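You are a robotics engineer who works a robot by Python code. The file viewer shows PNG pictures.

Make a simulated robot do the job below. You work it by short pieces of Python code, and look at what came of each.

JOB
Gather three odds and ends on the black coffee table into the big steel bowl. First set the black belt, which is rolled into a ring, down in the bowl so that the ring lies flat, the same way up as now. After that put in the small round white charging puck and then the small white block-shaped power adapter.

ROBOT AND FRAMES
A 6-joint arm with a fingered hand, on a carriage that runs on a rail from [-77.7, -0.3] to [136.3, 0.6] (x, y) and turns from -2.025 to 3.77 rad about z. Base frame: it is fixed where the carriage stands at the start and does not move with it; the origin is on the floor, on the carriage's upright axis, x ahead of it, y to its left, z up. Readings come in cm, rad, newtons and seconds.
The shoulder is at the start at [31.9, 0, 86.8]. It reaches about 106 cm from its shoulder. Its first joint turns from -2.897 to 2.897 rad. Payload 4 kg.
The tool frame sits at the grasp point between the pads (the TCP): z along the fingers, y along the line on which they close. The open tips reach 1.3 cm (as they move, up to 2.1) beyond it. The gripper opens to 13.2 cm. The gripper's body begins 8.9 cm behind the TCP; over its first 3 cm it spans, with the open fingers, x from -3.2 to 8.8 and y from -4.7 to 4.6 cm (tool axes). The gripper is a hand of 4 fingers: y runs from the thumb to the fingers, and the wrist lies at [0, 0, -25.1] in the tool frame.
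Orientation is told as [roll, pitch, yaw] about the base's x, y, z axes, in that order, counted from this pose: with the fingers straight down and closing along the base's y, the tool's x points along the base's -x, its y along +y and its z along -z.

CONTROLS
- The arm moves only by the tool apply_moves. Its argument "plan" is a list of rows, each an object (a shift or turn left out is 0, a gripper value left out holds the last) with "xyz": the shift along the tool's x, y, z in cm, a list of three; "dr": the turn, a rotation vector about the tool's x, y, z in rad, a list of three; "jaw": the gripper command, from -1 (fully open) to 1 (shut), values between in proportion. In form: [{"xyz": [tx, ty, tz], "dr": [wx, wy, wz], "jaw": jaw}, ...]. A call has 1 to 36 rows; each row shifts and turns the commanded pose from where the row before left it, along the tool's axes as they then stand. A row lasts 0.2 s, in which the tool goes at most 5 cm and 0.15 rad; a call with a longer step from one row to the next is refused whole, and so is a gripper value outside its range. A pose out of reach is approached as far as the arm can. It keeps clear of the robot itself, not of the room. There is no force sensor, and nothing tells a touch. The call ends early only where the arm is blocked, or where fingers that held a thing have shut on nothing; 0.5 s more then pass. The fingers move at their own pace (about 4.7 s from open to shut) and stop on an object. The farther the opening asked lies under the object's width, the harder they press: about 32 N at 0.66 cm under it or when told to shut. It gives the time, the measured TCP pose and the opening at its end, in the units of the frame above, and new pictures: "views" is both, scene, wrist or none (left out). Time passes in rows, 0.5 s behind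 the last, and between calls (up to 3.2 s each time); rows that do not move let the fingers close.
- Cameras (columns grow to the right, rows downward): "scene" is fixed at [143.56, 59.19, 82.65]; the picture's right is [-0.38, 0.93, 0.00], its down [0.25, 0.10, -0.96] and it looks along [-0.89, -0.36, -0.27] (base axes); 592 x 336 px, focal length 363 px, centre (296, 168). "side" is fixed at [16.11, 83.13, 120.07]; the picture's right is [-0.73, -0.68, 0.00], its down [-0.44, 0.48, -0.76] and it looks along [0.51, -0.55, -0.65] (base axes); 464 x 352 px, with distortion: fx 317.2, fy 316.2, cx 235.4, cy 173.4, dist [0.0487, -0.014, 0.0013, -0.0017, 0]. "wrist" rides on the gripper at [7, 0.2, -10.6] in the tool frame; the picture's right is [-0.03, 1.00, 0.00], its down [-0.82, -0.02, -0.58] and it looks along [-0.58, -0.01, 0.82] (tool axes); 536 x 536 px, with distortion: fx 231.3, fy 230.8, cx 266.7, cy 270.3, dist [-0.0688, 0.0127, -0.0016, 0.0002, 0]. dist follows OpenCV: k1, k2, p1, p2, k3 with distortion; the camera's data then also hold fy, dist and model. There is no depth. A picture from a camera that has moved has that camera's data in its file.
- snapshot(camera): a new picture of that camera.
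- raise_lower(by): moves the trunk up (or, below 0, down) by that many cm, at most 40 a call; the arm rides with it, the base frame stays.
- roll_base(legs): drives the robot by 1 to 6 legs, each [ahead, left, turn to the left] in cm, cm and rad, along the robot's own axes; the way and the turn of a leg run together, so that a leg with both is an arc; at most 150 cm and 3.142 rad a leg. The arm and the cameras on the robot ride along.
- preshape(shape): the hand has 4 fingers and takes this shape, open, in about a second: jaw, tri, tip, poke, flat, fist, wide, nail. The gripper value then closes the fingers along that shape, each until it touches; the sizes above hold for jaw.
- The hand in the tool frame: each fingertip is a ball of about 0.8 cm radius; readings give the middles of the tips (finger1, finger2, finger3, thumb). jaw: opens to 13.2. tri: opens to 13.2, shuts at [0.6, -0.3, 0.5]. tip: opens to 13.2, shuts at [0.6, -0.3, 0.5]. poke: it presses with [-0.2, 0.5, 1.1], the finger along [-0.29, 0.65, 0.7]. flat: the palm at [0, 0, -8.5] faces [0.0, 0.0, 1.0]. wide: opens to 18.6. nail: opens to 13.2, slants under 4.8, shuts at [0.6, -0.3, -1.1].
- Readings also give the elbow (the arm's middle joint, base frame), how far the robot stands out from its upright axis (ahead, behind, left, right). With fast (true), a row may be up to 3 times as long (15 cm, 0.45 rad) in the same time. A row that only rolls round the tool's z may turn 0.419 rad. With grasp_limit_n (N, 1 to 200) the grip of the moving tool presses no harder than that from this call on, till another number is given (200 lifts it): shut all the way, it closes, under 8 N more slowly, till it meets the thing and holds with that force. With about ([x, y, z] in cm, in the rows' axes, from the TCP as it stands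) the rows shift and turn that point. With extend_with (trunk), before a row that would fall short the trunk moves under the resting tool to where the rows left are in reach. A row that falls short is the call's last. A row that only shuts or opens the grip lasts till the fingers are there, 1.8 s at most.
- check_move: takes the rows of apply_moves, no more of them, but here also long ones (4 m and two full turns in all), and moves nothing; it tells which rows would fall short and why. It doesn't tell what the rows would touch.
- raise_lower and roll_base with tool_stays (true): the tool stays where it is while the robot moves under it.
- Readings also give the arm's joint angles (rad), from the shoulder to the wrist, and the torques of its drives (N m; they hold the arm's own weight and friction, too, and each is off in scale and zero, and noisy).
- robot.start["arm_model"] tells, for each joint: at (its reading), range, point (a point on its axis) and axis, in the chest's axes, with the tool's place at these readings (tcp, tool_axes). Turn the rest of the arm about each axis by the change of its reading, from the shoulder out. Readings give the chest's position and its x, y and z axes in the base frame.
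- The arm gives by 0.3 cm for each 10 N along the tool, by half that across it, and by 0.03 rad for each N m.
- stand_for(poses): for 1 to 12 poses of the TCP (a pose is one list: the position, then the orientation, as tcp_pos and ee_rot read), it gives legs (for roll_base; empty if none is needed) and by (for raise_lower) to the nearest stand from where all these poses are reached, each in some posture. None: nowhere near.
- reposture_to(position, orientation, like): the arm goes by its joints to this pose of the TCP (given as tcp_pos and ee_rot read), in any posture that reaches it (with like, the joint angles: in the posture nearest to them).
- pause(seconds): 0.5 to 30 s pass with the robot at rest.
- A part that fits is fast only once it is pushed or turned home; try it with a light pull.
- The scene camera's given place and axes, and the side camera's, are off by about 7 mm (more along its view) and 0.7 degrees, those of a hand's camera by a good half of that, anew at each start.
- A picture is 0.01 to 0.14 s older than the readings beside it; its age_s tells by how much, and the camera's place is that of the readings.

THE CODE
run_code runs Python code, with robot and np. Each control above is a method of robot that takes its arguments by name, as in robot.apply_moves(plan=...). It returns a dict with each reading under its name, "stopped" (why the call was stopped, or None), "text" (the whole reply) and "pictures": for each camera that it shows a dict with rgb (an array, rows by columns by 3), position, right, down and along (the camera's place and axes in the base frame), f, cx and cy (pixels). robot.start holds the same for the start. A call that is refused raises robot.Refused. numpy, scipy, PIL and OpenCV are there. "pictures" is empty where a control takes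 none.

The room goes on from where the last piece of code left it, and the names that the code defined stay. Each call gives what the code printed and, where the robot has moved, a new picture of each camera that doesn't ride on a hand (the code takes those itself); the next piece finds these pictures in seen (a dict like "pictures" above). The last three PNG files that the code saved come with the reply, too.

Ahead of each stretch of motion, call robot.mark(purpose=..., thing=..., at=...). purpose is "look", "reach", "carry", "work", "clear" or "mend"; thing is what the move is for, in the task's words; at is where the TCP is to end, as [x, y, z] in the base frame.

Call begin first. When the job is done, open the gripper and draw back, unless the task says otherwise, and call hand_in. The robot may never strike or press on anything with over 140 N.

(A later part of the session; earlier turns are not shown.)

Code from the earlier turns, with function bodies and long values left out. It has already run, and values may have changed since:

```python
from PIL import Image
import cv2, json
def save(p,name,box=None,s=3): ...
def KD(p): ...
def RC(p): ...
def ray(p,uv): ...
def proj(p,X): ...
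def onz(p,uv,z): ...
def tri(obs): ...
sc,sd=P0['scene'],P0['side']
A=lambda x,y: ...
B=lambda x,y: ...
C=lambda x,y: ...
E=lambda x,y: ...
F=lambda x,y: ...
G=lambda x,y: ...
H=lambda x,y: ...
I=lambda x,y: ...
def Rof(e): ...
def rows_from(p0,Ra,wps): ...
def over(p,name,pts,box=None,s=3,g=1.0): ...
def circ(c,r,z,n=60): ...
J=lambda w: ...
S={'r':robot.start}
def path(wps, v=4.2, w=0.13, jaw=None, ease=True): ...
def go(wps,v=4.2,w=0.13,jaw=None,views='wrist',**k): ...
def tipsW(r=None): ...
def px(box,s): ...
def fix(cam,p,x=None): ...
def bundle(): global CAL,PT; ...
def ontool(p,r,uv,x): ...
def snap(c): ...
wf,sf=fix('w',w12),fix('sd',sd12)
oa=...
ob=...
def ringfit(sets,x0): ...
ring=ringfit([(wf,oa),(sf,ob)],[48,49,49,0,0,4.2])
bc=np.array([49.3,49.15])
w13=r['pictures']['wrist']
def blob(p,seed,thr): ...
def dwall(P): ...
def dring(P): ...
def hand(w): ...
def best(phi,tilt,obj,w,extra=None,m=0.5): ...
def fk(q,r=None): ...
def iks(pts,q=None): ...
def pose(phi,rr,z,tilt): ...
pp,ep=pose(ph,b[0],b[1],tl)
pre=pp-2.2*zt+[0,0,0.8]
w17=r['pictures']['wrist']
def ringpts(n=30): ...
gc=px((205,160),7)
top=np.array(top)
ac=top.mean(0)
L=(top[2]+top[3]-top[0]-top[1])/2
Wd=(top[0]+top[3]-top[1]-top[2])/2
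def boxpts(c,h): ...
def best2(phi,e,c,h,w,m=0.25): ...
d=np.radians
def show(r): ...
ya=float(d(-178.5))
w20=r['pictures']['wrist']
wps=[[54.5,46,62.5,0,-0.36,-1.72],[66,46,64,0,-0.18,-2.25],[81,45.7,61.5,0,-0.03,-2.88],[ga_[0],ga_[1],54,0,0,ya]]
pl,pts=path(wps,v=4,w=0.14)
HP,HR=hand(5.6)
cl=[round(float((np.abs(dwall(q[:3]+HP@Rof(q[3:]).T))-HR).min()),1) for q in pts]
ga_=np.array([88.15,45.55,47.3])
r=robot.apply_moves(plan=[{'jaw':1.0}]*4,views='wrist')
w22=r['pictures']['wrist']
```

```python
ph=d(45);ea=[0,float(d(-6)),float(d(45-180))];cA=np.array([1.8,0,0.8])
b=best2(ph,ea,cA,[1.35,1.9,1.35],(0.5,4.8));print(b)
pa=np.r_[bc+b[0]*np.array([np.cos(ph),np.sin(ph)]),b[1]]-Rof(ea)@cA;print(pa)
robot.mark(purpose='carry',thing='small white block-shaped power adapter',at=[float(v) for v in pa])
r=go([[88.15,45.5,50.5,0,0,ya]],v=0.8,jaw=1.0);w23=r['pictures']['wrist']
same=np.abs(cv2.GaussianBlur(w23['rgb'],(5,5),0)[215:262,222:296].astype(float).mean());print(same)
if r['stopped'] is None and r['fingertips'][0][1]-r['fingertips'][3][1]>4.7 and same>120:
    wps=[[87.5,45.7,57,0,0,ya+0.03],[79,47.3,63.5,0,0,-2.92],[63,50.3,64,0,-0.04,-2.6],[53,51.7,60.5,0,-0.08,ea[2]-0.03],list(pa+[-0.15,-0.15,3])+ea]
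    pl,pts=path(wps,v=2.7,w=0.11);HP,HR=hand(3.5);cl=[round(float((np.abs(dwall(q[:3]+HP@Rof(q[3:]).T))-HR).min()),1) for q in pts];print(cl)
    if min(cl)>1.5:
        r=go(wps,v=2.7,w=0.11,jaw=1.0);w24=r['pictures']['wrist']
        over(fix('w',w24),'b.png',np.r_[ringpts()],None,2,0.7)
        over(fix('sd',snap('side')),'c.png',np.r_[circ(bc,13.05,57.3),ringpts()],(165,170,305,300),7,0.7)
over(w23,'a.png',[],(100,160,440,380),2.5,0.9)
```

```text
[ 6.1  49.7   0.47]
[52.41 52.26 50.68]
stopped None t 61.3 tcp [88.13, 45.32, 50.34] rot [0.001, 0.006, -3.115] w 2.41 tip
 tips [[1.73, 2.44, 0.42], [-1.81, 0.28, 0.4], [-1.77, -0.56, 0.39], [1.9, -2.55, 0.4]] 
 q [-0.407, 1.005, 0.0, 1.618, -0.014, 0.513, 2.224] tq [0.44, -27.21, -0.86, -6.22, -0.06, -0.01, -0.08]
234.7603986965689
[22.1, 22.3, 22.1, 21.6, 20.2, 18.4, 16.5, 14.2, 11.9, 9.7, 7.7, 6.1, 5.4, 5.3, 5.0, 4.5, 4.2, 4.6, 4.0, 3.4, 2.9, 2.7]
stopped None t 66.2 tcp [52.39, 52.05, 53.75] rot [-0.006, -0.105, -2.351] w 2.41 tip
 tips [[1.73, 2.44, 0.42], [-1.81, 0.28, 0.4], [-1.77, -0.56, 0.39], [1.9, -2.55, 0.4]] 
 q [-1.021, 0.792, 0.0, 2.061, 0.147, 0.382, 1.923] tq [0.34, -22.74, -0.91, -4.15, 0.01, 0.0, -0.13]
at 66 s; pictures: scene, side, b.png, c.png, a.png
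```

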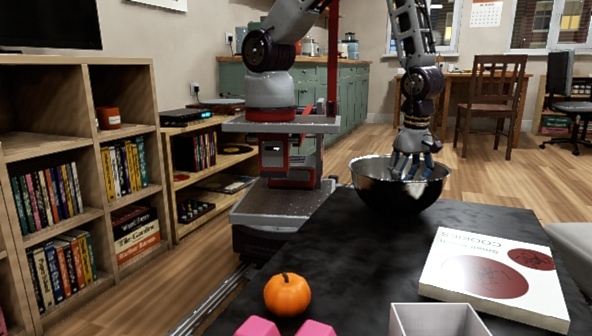

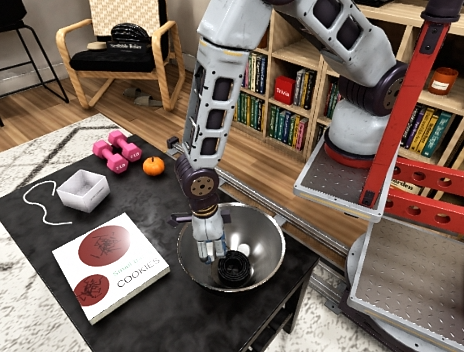

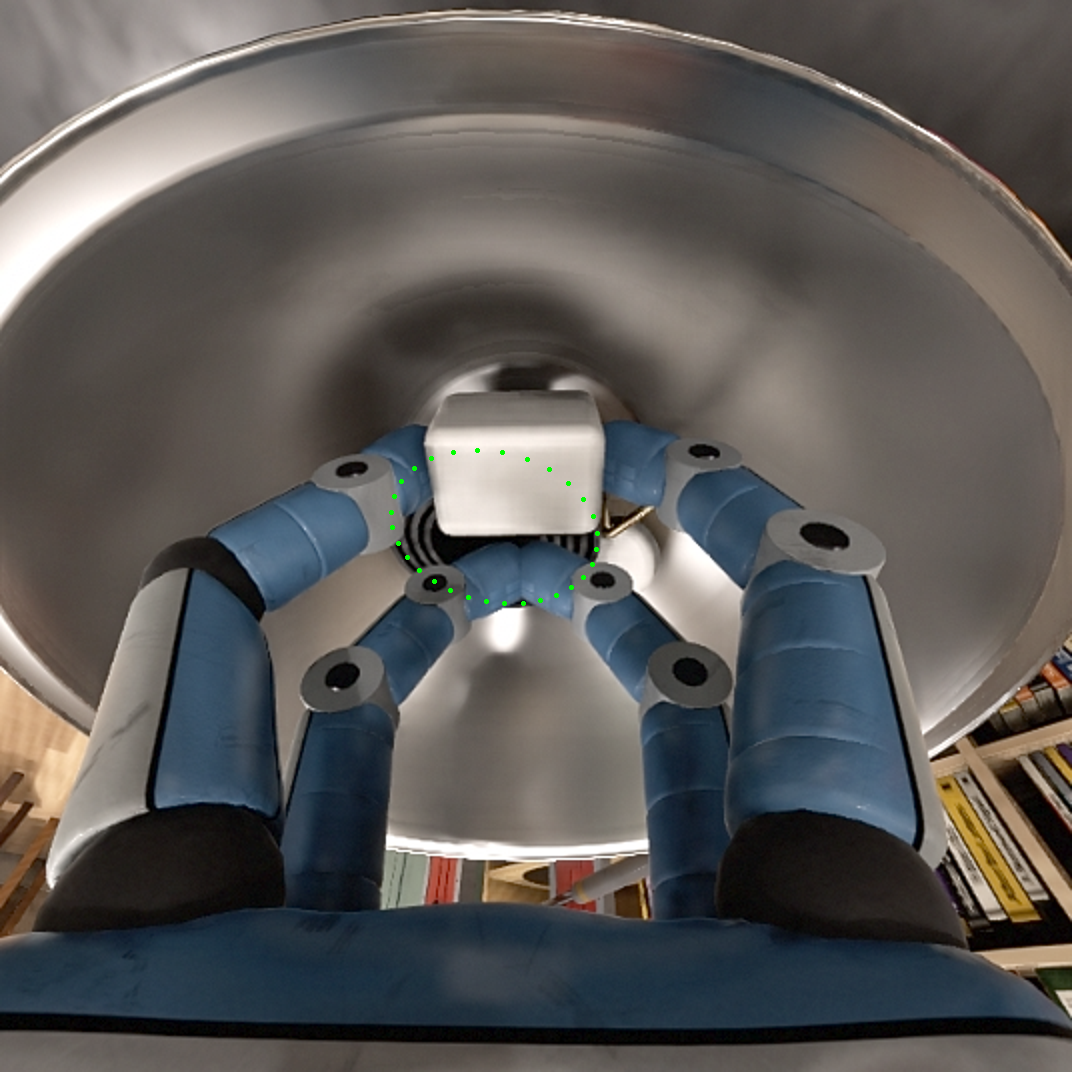

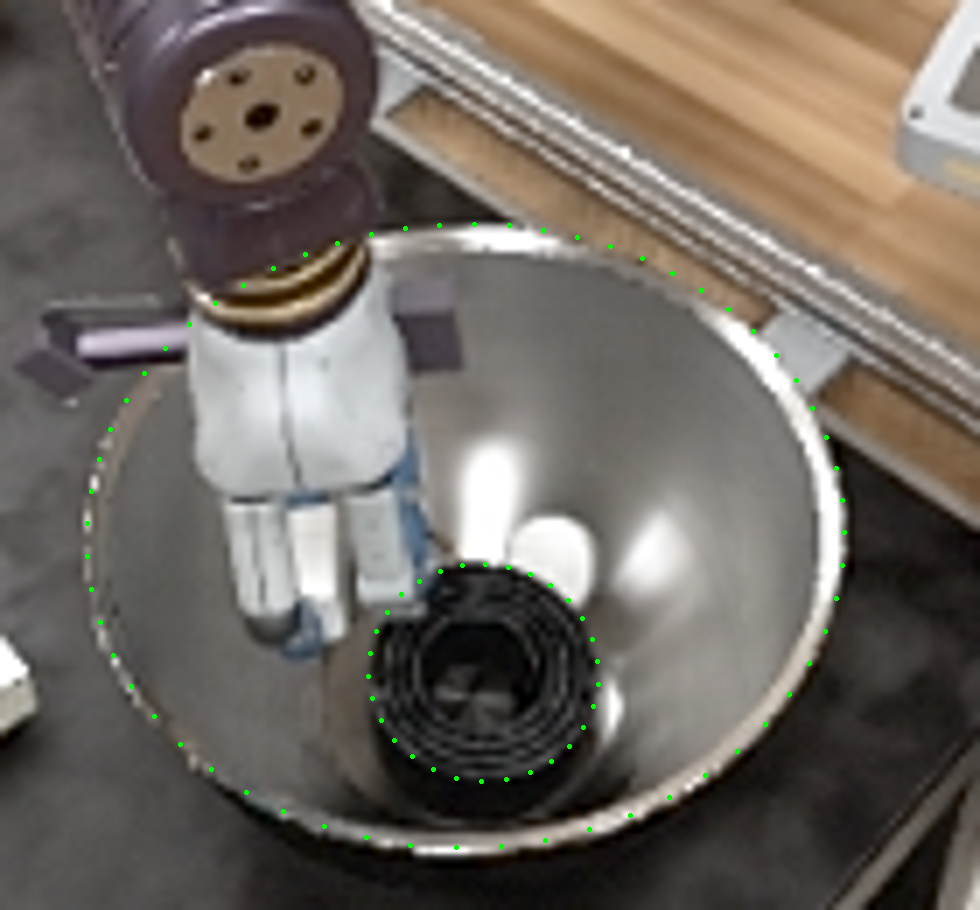

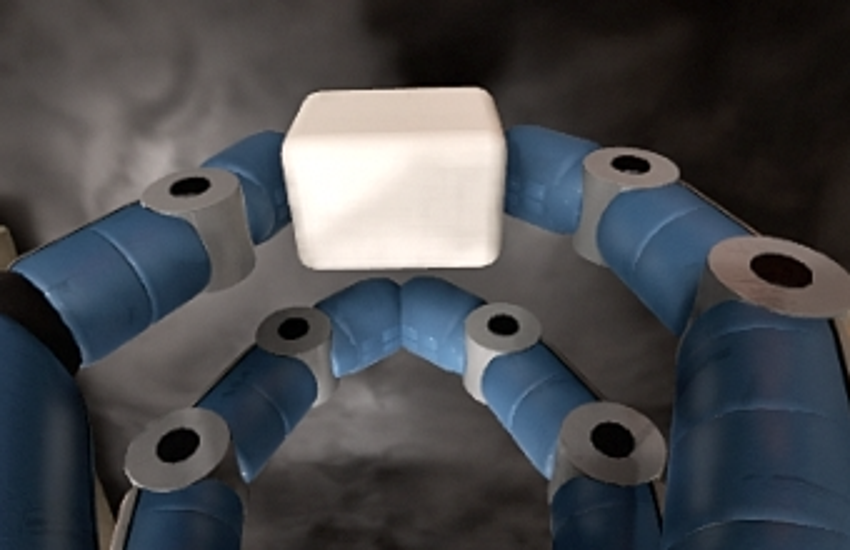

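```python
r=go([list(pa+[0,0,-0.12])+ea],v=1.0,jaw=1.0)
robot.mark(purpose='clear',thing='small white block-shaped power adapter',at=[54,50,70])
r=robot.apply_moves(plan=[{'jaw':J(5.0)}],views='wrist');show(r);w25=r['pictures']['wrist']
over(fix('w',w25),'a.png',np.r_[ringpts()],None,2,0.7)
over(fix('sd',snap('side')),'b.png',np.r_[circ(bc,13.05,57.3),ringpts()],(165,170,305,300),7,0.7)
```

```text
stopped None t 67.8 tcp [52.23, 52.26, 50.64] rot [0.003, -0.103, -2.356] w 2.41 tip
 tips [[1.73, 2.44, 0.42], [-1.81, 0.28, 0.4], [-1.77, -0.56, 0.39], [1.9, -2.55, 0.4]] 
 q [-1.026, 0.866, 0.0, 2.035, 0.145, 0.337, 1.934] tq [0.64, -23.21, -1.08, -3.57, 0.02, -0.05, -0.14]
stopped None t 69.5 tcp [52.23, 52.25, 50.62] rot [0.003, -0.102, -2.356] w 5.48 tip
 tips [[1.79, 3.39, 0.52], [-1.83, 3.6, 0.52], [-1.82, -3.13, 0.46], [1.94, -3.55, 0.49]] 
 q [-1.026, 0.867, 0.0, 2.035, 0.145, 0.335, 1.936] tq [0.26, -23.26, -0.94, -3.41, -0.04, -0.04, -0.08]
at 69 s; pictures: scene, side, a.png, b.png
```

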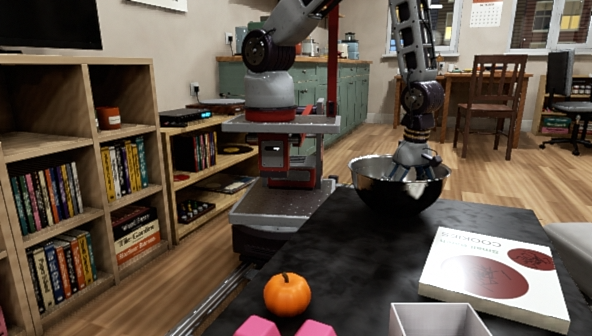

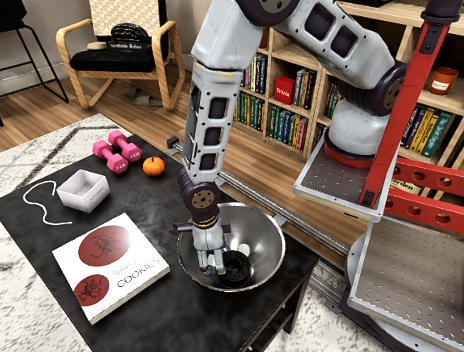

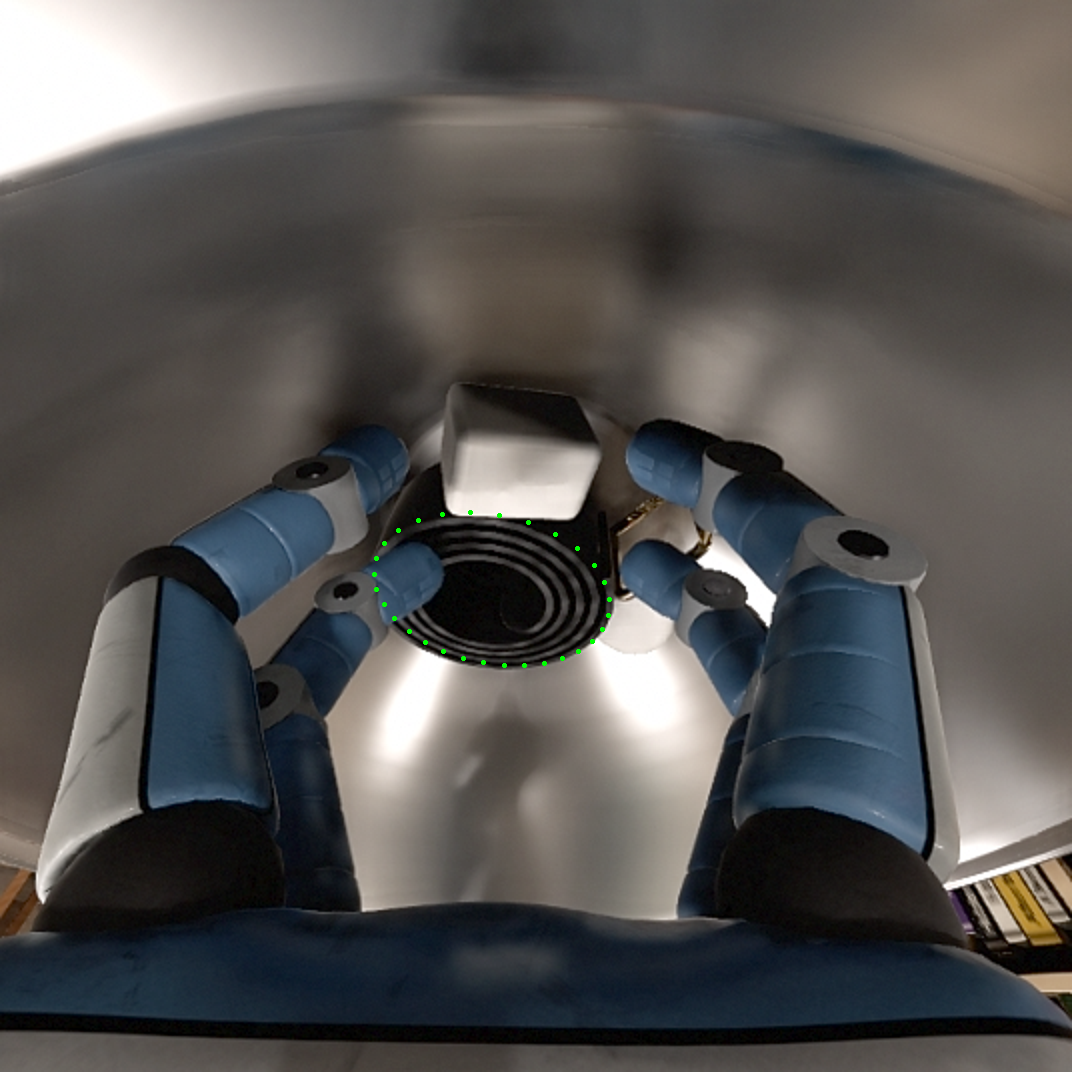

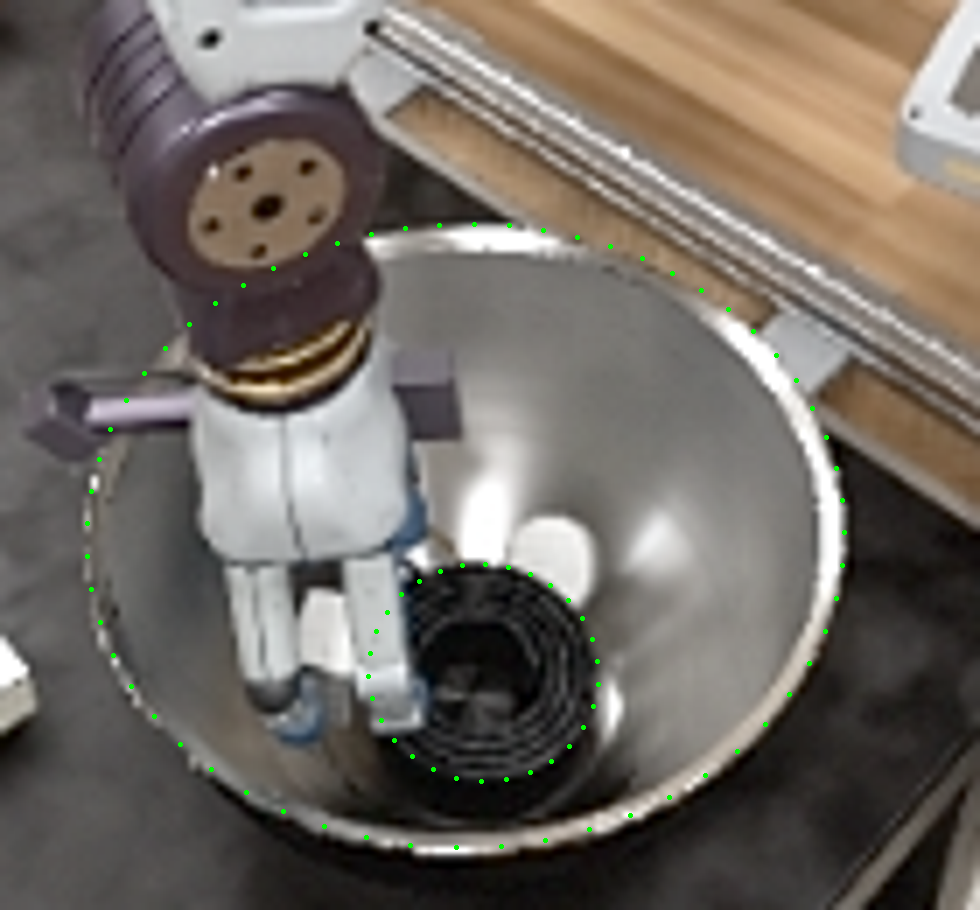

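```python
robot.mark(purpose='clear',thing='small white block-shaped power adapter',at=[52,48,75])
pl,pts=path([[51.8,51.7,55,0,-0.09,ea[2]],[51.3,50.2,63,0,-0.04,ea[2]],[52,48,75,0,0,ea[2]]],v=2.4)
for row,q in zip(pl,pts): row['jaw']=J(5.0) if q[2]<54 else -1.0
print(robot.check_move(plan=pl)['text'][:60])
r=robot.apply_moves(plan=pl,views='wrist');show(r);w26=r['pictures']['wrist']
over(fix('w',w26),'a.png',np.r_[ringpts()],(130,20,410,300),4,0.7)
sdF,scF=snap('side'),snap('scene')
over(fix('sd',sdF),'b.png',np.r_[circ(bc,13.05,57.3),ringpts()],(165,170,305,300),7,0.7)
im=np.vstack([np.hstack([sd['rgb'][110:330,0:330],sdF['rgb'][110:330,0:330]]),np.hstack([sc['rgb'][140:336,240:570],scF['rgb'][140:336,240:570]])])
Image.fromarray(im.astype(np.uint8)).resize((1320,832),Image.BICUBIC).save('c.png')
```

```text
every row is in reach
fingertips at the last pose, as now be
stopped None t 72.6 tcp [52.13, 47.95, 74.92] rot [-0.002, -0.006, -2.357] w 13.19 tip
 tips [[1.72, 7.41, 0.42], [-1.78, 7.41, 0.54], [-1.86, -7.42, 0.55], [1.97, -7.41, 0.42]] 
 q [-1.028, 0.255, 0.0, 2.206, 0.01, 0.682, 2.068] tq [0.39, -14.75, -1.04, -7.17, -0.14, 0.0, -0.07]
at 73 s; pictures: scene, side, a.png, b.png, c.png
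```

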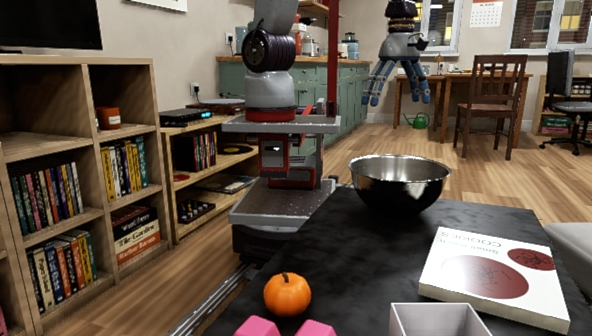

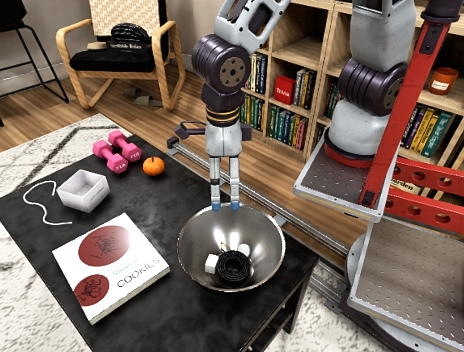

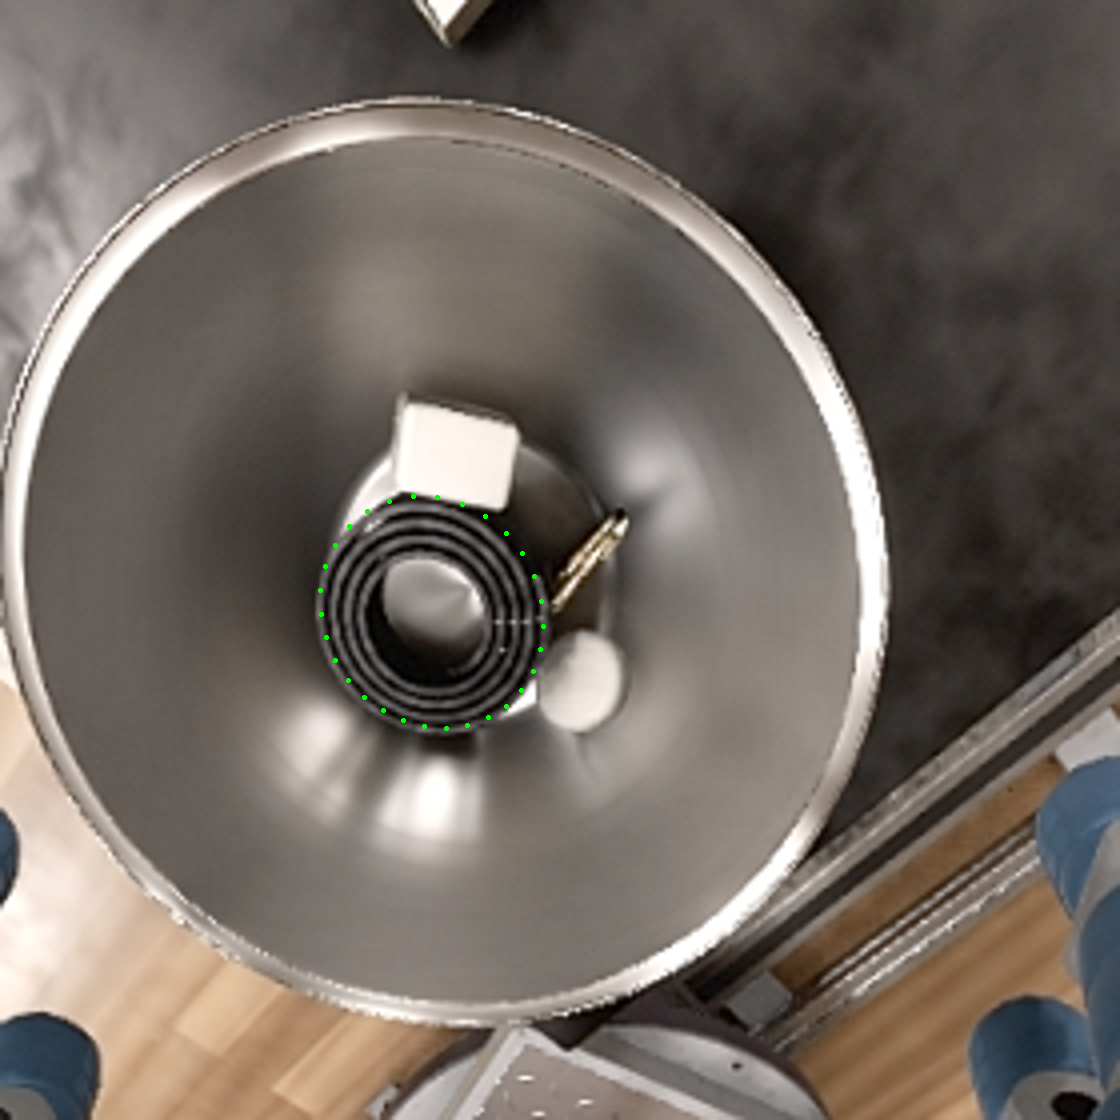

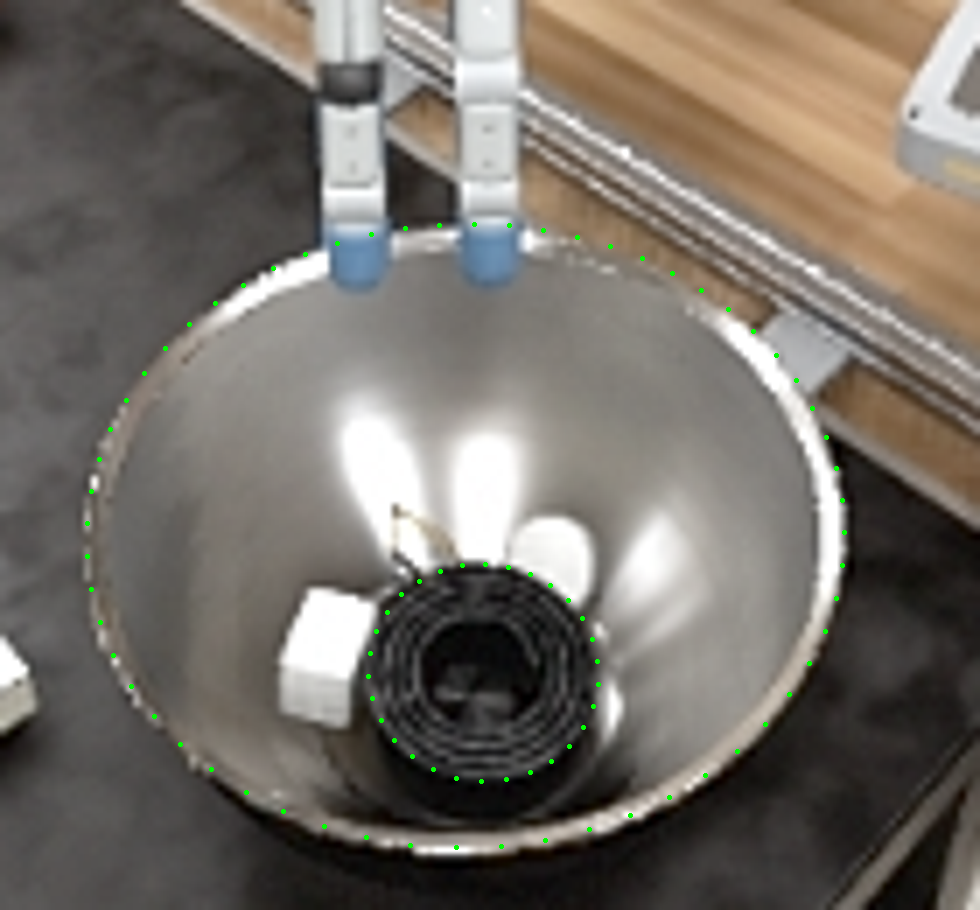

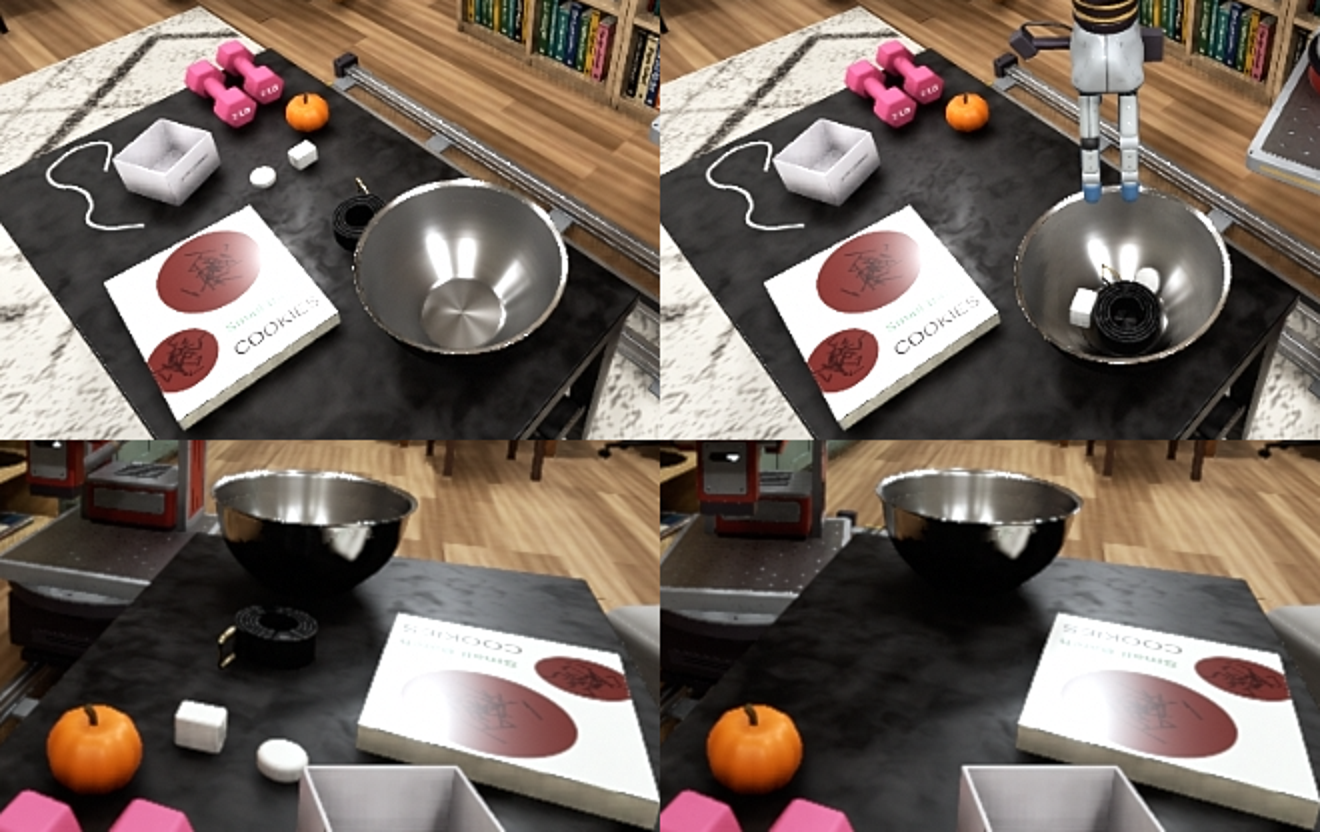

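```python
gF=px((130,20),4)
o17=[C(*q) for q in [(160,30),(175,120),(228,225),(296,299),(366,347),(470,376),(540,369),(600,341),(655,250),(676,150),(668,40)]]
o25=[C(*q) for q in [(400,532),(440,518),(480,516),(530,525),(570,546),(602,580),(612,610),(590,646),(545,665),(500,668),(450,657),(410,633)]]
o26=[gF(*q) for q in [(316,605),(335,548),(375,512),(425,499),(480,516),(525,560),(548,620),(532,685),(490,720),(440,733),(380,714),(335,668)]]
ringfit([(fix('w',w25),o25),(fix('w',w26),o26)],ring)
ringfit([(fix('w',w17),o17),(fix('w',w25),o25),(fix('w',w26),o26),(wf,oa),(sf,ob)],ring)
```

```text
ring [47.77 49.67 48.87 -0.11  0.05  4.3 ] tilt 6.767386242906598 rms 0.056556600023362796
ring [47.86 49.75 48.96 -0.11  0.06  4.24] tilt 6.8874681948541605 rms 0.08940534594432113
at 73 s; pictures: none, as the robot has not moved
```

Request:
hand_in()

```text
Handed in.
```

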